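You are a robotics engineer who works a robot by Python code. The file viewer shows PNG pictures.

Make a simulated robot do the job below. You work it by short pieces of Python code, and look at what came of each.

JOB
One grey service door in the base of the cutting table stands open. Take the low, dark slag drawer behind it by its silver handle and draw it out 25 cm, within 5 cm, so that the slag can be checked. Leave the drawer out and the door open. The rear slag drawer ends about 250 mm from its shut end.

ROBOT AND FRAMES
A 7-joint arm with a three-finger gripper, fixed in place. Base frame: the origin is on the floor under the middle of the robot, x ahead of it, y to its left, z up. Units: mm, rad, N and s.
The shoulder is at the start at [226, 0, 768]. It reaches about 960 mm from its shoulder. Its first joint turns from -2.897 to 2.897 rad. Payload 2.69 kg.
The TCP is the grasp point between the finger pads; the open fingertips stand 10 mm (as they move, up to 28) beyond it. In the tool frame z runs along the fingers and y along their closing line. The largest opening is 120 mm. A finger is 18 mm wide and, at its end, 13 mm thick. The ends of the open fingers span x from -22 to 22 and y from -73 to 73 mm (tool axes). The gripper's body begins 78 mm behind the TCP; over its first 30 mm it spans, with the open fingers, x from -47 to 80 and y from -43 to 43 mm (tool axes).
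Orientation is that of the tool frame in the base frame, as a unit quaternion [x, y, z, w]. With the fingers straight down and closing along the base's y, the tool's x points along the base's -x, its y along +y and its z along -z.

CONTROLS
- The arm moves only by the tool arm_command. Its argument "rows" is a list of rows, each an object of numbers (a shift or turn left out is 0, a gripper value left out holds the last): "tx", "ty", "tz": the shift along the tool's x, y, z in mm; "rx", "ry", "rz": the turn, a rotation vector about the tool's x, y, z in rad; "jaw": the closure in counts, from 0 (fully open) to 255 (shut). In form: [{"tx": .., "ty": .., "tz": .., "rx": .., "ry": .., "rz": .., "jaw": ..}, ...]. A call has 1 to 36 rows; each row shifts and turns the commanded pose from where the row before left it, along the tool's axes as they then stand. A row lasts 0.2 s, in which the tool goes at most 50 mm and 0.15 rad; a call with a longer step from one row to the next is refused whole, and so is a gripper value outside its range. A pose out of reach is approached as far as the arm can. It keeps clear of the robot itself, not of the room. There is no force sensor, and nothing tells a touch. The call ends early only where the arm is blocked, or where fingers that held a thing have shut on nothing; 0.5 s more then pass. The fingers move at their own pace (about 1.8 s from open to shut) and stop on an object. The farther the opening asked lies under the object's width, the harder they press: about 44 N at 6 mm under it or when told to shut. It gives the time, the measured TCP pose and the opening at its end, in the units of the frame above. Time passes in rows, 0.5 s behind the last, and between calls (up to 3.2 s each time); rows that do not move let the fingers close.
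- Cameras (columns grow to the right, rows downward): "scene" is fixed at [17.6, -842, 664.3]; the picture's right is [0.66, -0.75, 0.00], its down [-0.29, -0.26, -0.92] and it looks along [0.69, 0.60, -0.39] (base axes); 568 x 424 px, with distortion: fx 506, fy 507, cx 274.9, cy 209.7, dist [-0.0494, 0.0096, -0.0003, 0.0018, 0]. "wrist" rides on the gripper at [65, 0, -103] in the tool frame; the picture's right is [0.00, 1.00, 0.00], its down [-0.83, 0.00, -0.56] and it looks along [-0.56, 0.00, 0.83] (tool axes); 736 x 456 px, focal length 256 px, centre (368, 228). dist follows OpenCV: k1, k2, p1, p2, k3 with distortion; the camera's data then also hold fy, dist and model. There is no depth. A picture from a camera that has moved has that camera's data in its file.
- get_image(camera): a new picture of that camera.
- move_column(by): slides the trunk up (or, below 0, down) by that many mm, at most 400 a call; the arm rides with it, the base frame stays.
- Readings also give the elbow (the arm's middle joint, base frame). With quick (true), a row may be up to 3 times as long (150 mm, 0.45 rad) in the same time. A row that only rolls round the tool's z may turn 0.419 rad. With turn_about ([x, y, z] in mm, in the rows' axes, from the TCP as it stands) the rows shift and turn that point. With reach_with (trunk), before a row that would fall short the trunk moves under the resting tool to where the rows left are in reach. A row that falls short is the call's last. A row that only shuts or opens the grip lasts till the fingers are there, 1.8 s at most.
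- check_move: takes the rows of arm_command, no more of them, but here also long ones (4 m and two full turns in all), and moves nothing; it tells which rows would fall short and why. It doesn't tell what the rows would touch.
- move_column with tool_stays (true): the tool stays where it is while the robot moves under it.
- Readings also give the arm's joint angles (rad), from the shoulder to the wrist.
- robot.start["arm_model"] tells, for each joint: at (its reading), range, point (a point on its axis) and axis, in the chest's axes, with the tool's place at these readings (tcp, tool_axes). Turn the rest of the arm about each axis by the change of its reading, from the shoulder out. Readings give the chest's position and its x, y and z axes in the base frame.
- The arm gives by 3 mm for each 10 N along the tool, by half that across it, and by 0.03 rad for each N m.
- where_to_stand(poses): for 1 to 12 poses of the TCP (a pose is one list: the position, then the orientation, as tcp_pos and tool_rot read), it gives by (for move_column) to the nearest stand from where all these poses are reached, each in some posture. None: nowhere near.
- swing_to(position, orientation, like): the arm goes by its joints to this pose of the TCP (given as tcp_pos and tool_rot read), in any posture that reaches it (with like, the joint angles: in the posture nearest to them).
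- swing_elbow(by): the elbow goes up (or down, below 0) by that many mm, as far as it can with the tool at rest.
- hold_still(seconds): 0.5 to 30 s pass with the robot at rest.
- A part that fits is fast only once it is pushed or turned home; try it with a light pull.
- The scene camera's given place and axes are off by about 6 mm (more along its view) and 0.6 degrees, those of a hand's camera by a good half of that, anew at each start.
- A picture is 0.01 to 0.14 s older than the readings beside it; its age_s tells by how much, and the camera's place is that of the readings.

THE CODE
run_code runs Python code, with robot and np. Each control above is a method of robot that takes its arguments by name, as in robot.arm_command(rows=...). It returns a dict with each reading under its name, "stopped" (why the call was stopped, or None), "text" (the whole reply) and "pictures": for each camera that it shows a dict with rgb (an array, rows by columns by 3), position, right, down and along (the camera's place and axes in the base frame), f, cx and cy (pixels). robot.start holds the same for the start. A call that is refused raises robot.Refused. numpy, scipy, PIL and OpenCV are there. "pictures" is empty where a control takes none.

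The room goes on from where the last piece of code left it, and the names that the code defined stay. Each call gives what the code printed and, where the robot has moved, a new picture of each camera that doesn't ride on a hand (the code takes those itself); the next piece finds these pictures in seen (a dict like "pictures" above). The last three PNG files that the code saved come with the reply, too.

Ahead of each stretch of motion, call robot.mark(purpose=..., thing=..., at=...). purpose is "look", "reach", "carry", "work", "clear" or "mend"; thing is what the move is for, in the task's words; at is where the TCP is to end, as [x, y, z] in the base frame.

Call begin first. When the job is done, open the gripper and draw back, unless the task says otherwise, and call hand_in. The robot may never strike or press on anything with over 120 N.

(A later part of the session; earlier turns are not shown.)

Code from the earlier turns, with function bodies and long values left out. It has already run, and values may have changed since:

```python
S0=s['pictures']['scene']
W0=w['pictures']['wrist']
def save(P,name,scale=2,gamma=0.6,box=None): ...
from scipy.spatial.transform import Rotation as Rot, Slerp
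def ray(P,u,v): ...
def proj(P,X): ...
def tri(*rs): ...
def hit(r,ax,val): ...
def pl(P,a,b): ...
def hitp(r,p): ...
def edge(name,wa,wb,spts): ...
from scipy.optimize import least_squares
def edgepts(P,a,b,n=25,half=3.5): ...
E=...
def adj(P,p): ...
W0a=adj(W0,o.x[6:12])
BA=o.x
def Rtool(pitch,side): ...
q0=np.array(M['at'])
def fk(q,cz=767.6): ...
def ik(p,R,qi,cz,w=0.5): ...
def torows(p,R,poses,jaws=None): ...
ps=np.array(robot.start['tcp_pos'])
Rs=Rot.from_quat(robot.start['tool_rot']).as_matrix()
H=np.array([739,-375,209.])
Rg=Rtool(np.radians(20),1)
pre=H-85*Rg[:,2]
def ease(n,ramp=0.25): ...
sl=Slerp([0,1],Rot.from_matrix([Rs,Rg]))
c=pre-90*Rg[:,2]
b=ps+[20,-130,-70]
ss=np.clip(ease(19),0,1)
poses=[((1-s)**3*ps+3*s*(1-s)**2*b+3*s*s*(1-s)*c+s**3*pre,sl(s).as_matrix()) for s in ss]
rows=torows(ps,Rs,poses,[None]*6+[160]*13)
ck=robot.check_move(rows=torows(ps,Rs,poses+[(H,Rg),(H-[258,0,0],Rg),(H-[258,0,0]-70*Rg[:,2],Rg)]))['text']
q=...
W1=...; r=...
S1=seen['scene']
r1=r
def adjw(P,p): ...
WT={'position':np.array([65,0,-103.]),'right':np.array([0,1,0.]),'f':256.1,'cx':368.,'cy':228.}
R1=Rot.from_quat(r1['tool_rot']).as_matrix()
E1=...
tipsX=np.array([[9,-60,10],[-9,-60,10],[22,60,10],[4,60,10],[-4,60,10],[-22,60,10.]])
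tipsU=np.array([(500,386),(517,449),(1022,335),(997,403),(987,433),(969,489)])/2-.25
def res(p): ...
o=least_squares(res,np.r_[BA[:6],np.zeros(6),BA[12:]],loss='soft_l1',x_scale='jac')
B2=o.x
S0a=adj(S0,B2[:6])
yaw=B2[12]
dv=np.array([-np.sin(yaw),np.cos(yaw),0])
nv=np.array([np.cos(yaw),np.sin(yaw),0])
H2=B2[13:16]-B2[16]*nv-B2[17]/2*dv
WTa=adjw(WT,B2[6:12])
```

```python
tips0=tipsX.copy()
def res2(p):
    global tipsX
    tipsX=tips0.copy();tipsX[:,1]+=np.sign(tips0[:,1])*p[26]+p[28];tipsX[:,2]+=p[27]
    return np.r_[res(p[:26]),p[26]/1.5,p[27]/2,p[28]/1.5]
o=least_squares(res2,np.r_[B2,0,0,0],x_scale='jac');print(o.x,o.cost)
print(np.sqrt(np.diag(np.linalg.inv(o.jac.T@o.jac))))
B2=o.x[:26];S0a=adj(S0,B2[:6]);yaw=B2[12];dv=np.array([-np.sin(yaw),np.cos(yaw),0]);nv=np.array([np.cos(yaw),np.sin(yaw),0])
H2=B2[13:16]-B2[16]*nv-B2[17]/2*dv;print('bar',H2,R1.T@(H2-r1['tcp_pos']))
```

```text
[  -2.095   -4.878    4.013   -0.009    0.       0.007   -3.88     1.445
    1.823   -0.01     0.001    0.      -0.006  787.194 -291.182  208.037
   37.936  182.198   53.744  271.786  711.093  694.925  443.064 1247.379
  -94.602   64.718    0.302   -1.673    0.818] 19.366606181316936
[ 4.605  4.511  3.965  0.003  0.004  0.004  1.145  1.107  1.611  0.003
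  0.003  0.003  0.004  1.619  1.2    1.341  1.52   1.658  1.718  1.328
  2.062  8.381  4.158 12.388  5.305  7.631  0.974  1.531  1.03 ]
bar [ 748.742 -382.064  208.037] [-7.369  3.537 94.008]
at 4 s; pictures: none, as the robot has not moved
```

```python
G=np.array([741,-382,211.])
ss=np.clip(ease(6,.35),0,1)
poses=[(pre+(G-pre)*s,Rg) for s in ss]
robot.mark(purpose='reach',thing='silver handle of the slag drawer',at=G.tolist())
r2=robot.arm_command(rows=torows(pre,Rg,poses,[178]*6));print(r2['text'])
W2=robot.get_image(camera='wrist')['pictures']['wrist'];save(W2,'w.png')
V2=adjw(W2,B2[6:12]);F=B2[13:16]
print(proj(V2,[F-B2[17]*dv,F-B2[17]*dv-B2[16]*nv,H2])*2)
S2=robot.get_image(camera='scene')['pictures']['scene'];save(S2,'c.png',scale=7,box=(250,205,420,305))
```

```text
t: 5.9
tcp_pos: [740.4, -381.5, 208.5]
tool_rot: [0.578, 0.58, 0.408, 0.404]
width: 35.5
joint angles: [0.4, 0.998, 2.203, 0.901, -0.075, -1.321, -0.778]
elbow: [482.6, -140.0, 553.3]
joints allow a turn about the tool's z of: [4.014, -2.618]
trunk travel left (down, up): [-345.0, 268.0]
chest position: [125.5, -1.2, 767.8]
chest axes: [[1.0, 0.0, 0.0], [0.0, 1.0, 0.0], [0.0, 0.0, 1.0]]
[[777.805 566.804]
 [747.727 641.997]
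 [755.029 412.   ]]
at 6 s; pictures: scene, w.png, c.png
```

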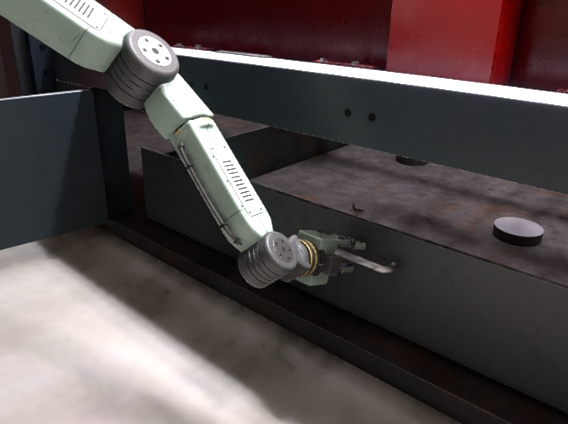

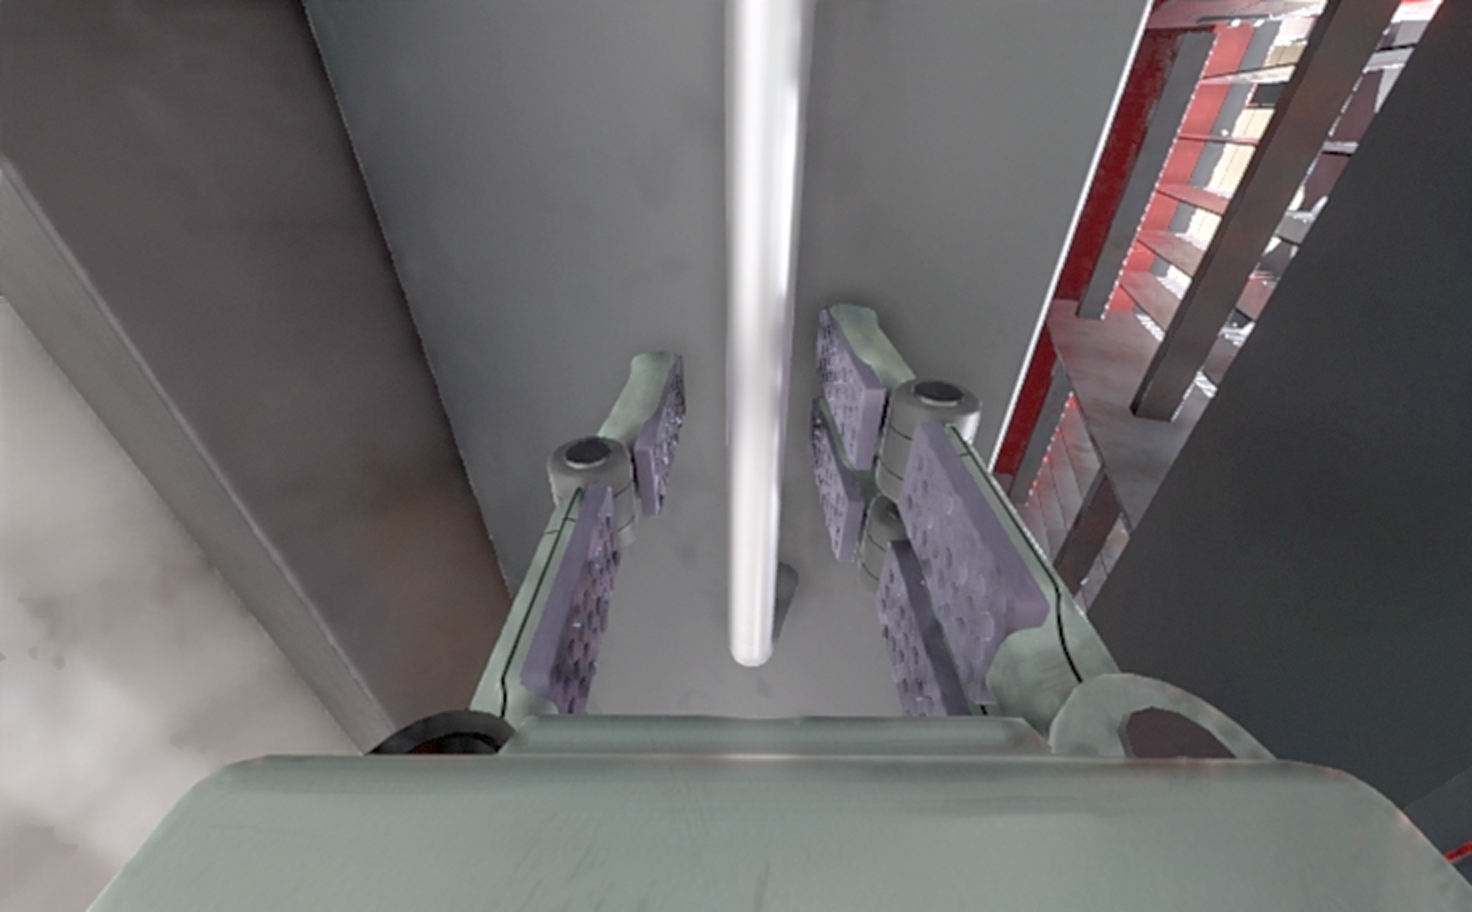

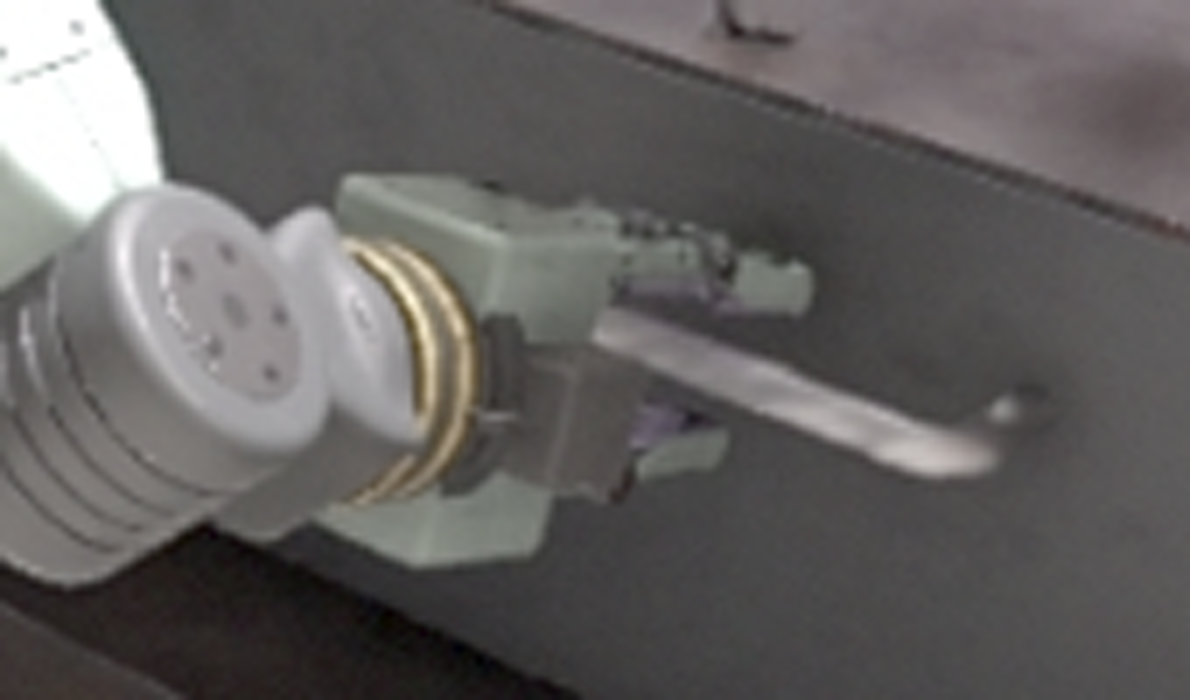

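```python
G2=G+1.5*Rg[:,1]
robot.mark(purpose='reach',thing='silver handle of the slag drawer',at=G2.tolist())
r3=robot.arm_command(rows=[{'ty':1.5,'jaw':255},{'jaw':255}]);print(r3['text'])
W3=robot.get_image(camera='wrist')['pictures']['wrist'];save(W3,'w.png')
Gend=G2-248*nv
pull=torows(G2,Rg,[(G2+(Gend-G2)*s,Rg) for s in ease(18,.25)])
print(robot.check_move(rows=pull)['text'])
```

```text
t: 6.7
tcp_pos: [741.2, -381.1, 211.5]
tool_rot: [0.578, 0.579, 0.408, 0.404]
width: 13.2
joint angles: [0.394, 1.002, 2.203, 0.911, -0.075, -1.325, -0.777]
elbow: [483.6, -137.2, 555.0]
joints allow a turn about the tool's z of: [4.014, -2.618]
trunk travel left (down, up): [-345.0, 268.0]
chest position: [125.5, -1.2, 767.9]
chest axes: [[1.0, 0.0, 0.0], [0.0, 1.0, 0.0], [0.0, 0.0, 1.0]]
every row is in reach
at 7 s; pictures: scene, w.png
```

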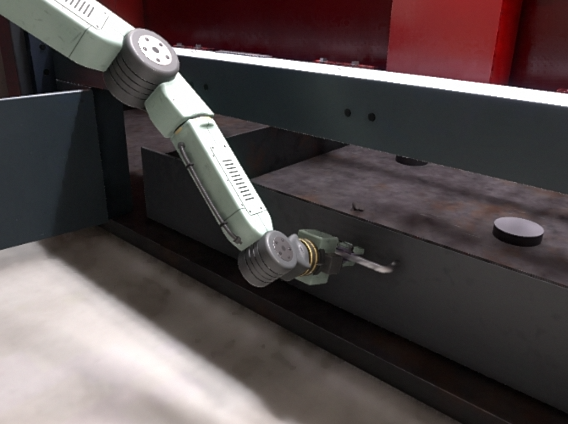

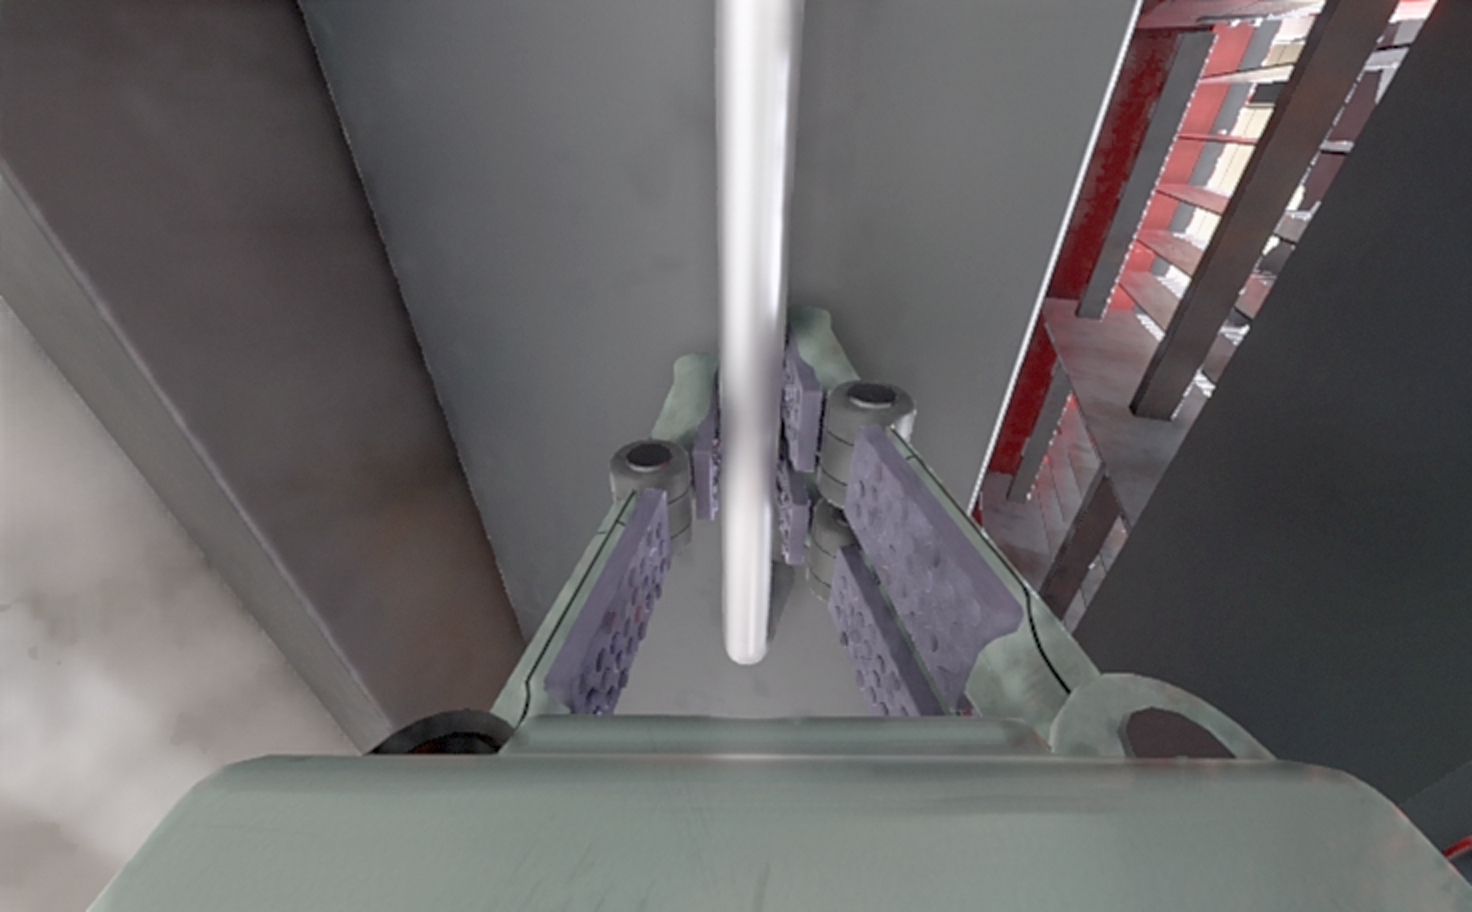

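```python
robot.mark(purpose='work',thing='slag drawer',at=Gend.tolist())
r4=robot.arm_command(rows=pull);print(r4['text'],r4['stopped'])
W4=robot.get_image(camera='wrist')['pictures']['wrist'];save(W4,'w.png')
```

```text
t: 10.6
tcp_pos: [498.4, -380.9, 211.7]
tool_rot: [0.578, 0.578, 0.409, 0.406]
width: 13.2
joint angles: [0.525, 0.873, 2.183, 1.309, -0.058, -1.881, -0.883]
elbow: [438.1, -158.7, 522.9]
joints allow a turn about the tool's z of: [4.189, -2.443]
trunk travel left (down, up): [-345.0, 268.0]
chest position: [126.9, 0.3, 768.6]
chest axes: [[1.0, 0.0, -0.0001], [0.0, 1.0, 0.0001], [0.0001, -0.0001, 1.0]] None
at 11 s; pictures: scene, w.png
```

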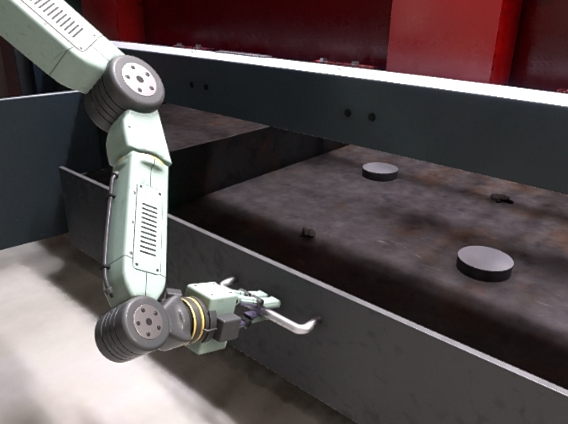

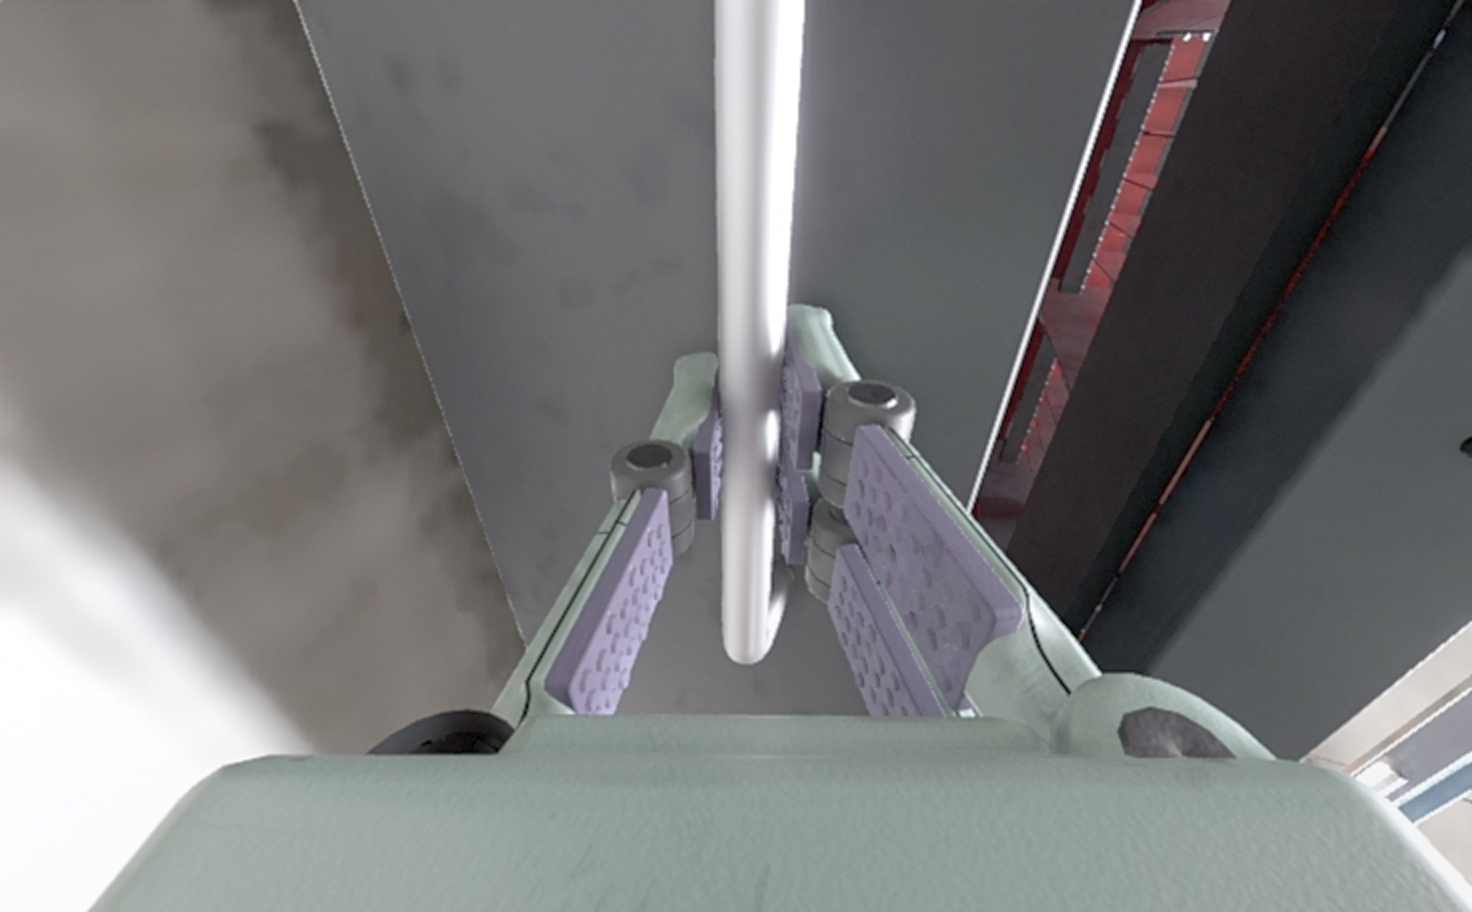

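```python
print('foot before/after',hit(ray(S0a,396.3,263),2,208),hit(ray(S0a,315,322),2,208))
end=np.array([410,-381,290.]);b=Gend-55*Rg[:,2];c=end+[10,0,-35]
ss=np.clip(ease(8,.3),0,1)
poses=[((1-s)**3*Gend+3*s*(1-s)**2*b+3*s*s*(1-s)*c+s**3*end,Rtool(np.radians(20+16*s*s),1)) for s in ss]
rows=[{'jaw':160}]+torows(Gend,Rg,poses,[160,160,160,0,0,0,0,0])
ck=robot.check_move(rows=rows)['text'];print(ck)
if 'every row is in reach' in ck:
    robot.mark(purpose='clear',thing='silver handle of the slag drawer',at=end.tolist())
    r5=robot.arm_command(rows=rows);print(r5['text'],r5['stopped'])
    W5=robot.get_image(camera='wrist')['pictures']['wrist'];save(W5,'w.png')
    S5=robot.get_image(camera='scene')['pictures']['scene'];save(S5,'s.png')
```

```text
foot before/after [ 783.341 -473.367  208.   ] [ 536.337 -472.07   208.   ]
every row is in reach
t: 13.5
tcp_pos: [409.8, -379.7, 289.7]
tool_rot: [0.631, 0.63, 0.322, 0.32]
width: 119.7
joint angles: [0.513, 1.065, 2.129, 1.77, -0.405, -2.002, -0.965]
elbow: [477.6, -177.4, 577.5]
joints allow a turn about the tool's z of: [4.363, -1.92]
trunk travel left (down, up): [-345.0, 268.0]
chest position: [126.9, 0.4, 768.8]
chest axes: [[1.0, 0.0, 0.0], [0.0, 1.0, 0.0], [0.0, 0.0, 1.0]] None
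at 13 s; pictures: scene, w.png, s.png
```

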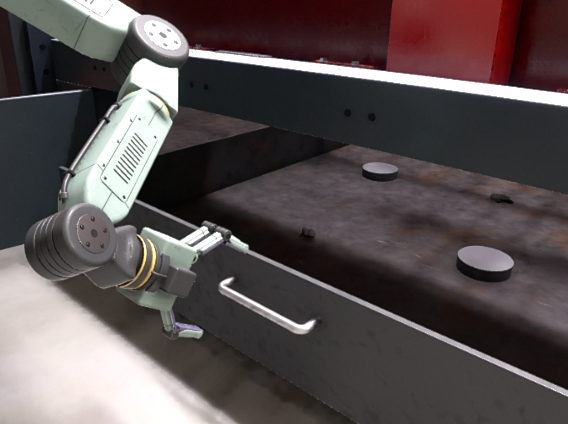

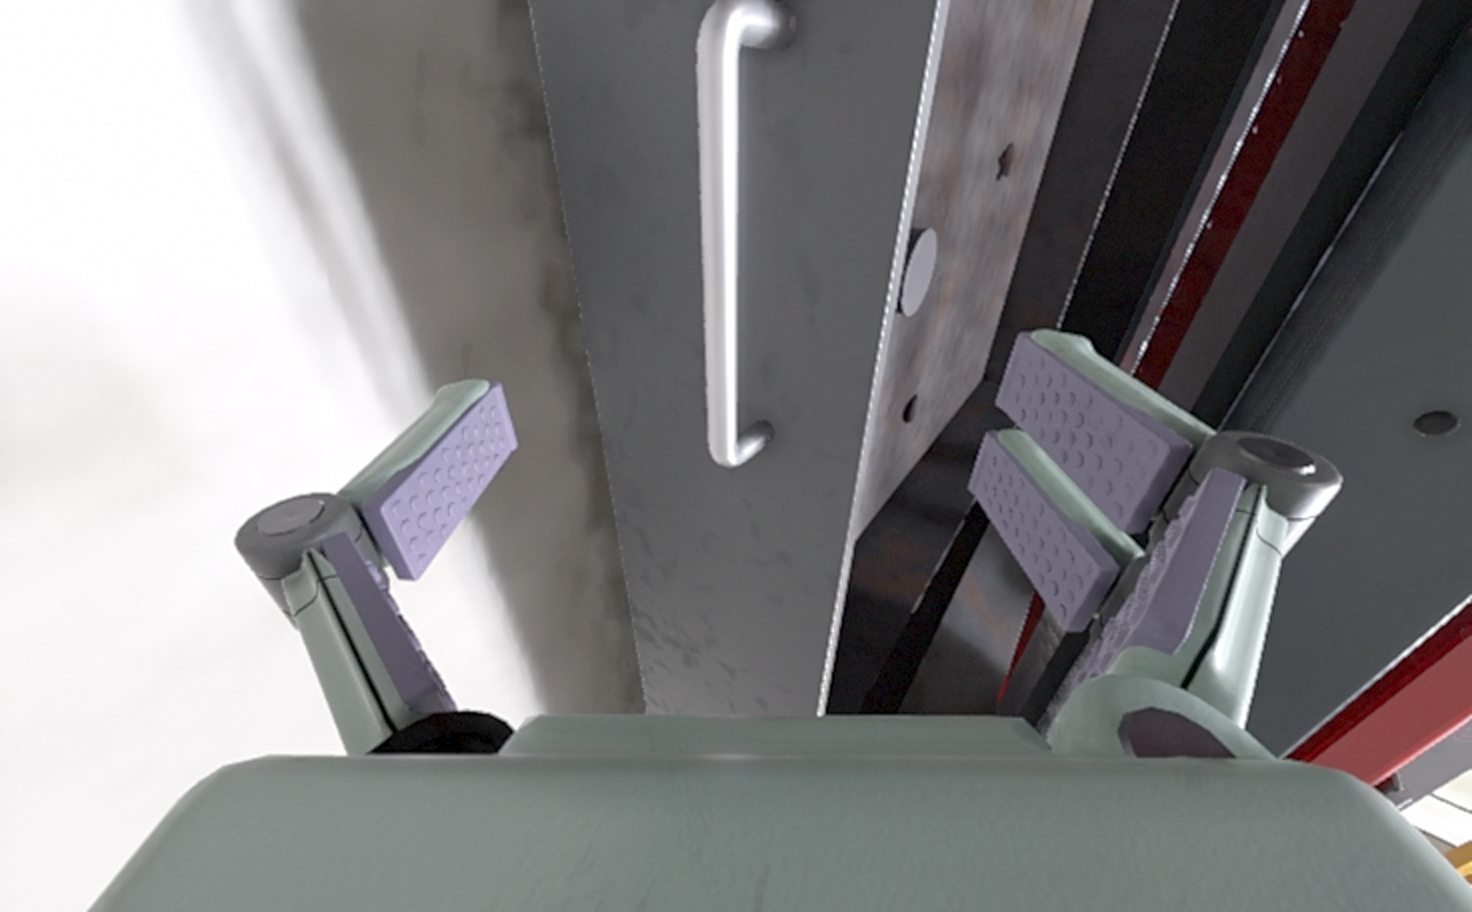

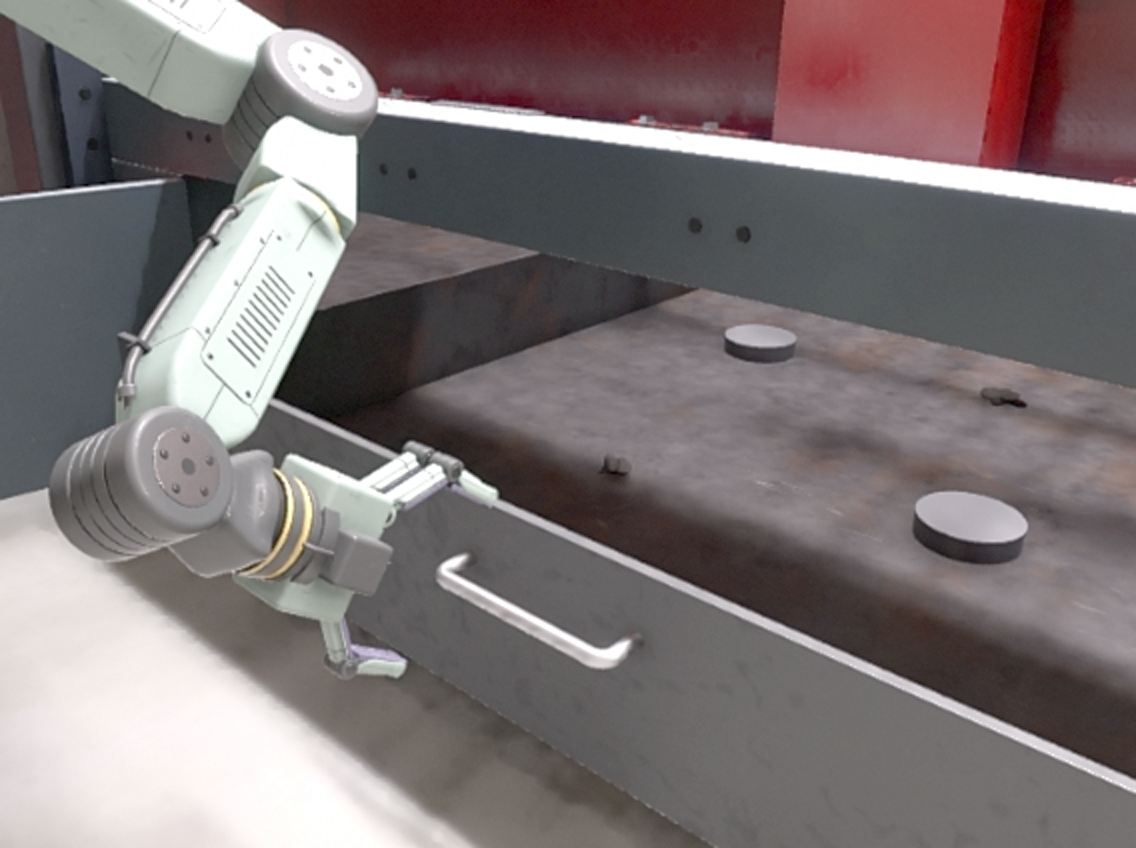

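Request:
hand_in()

```text
Handed in.
```

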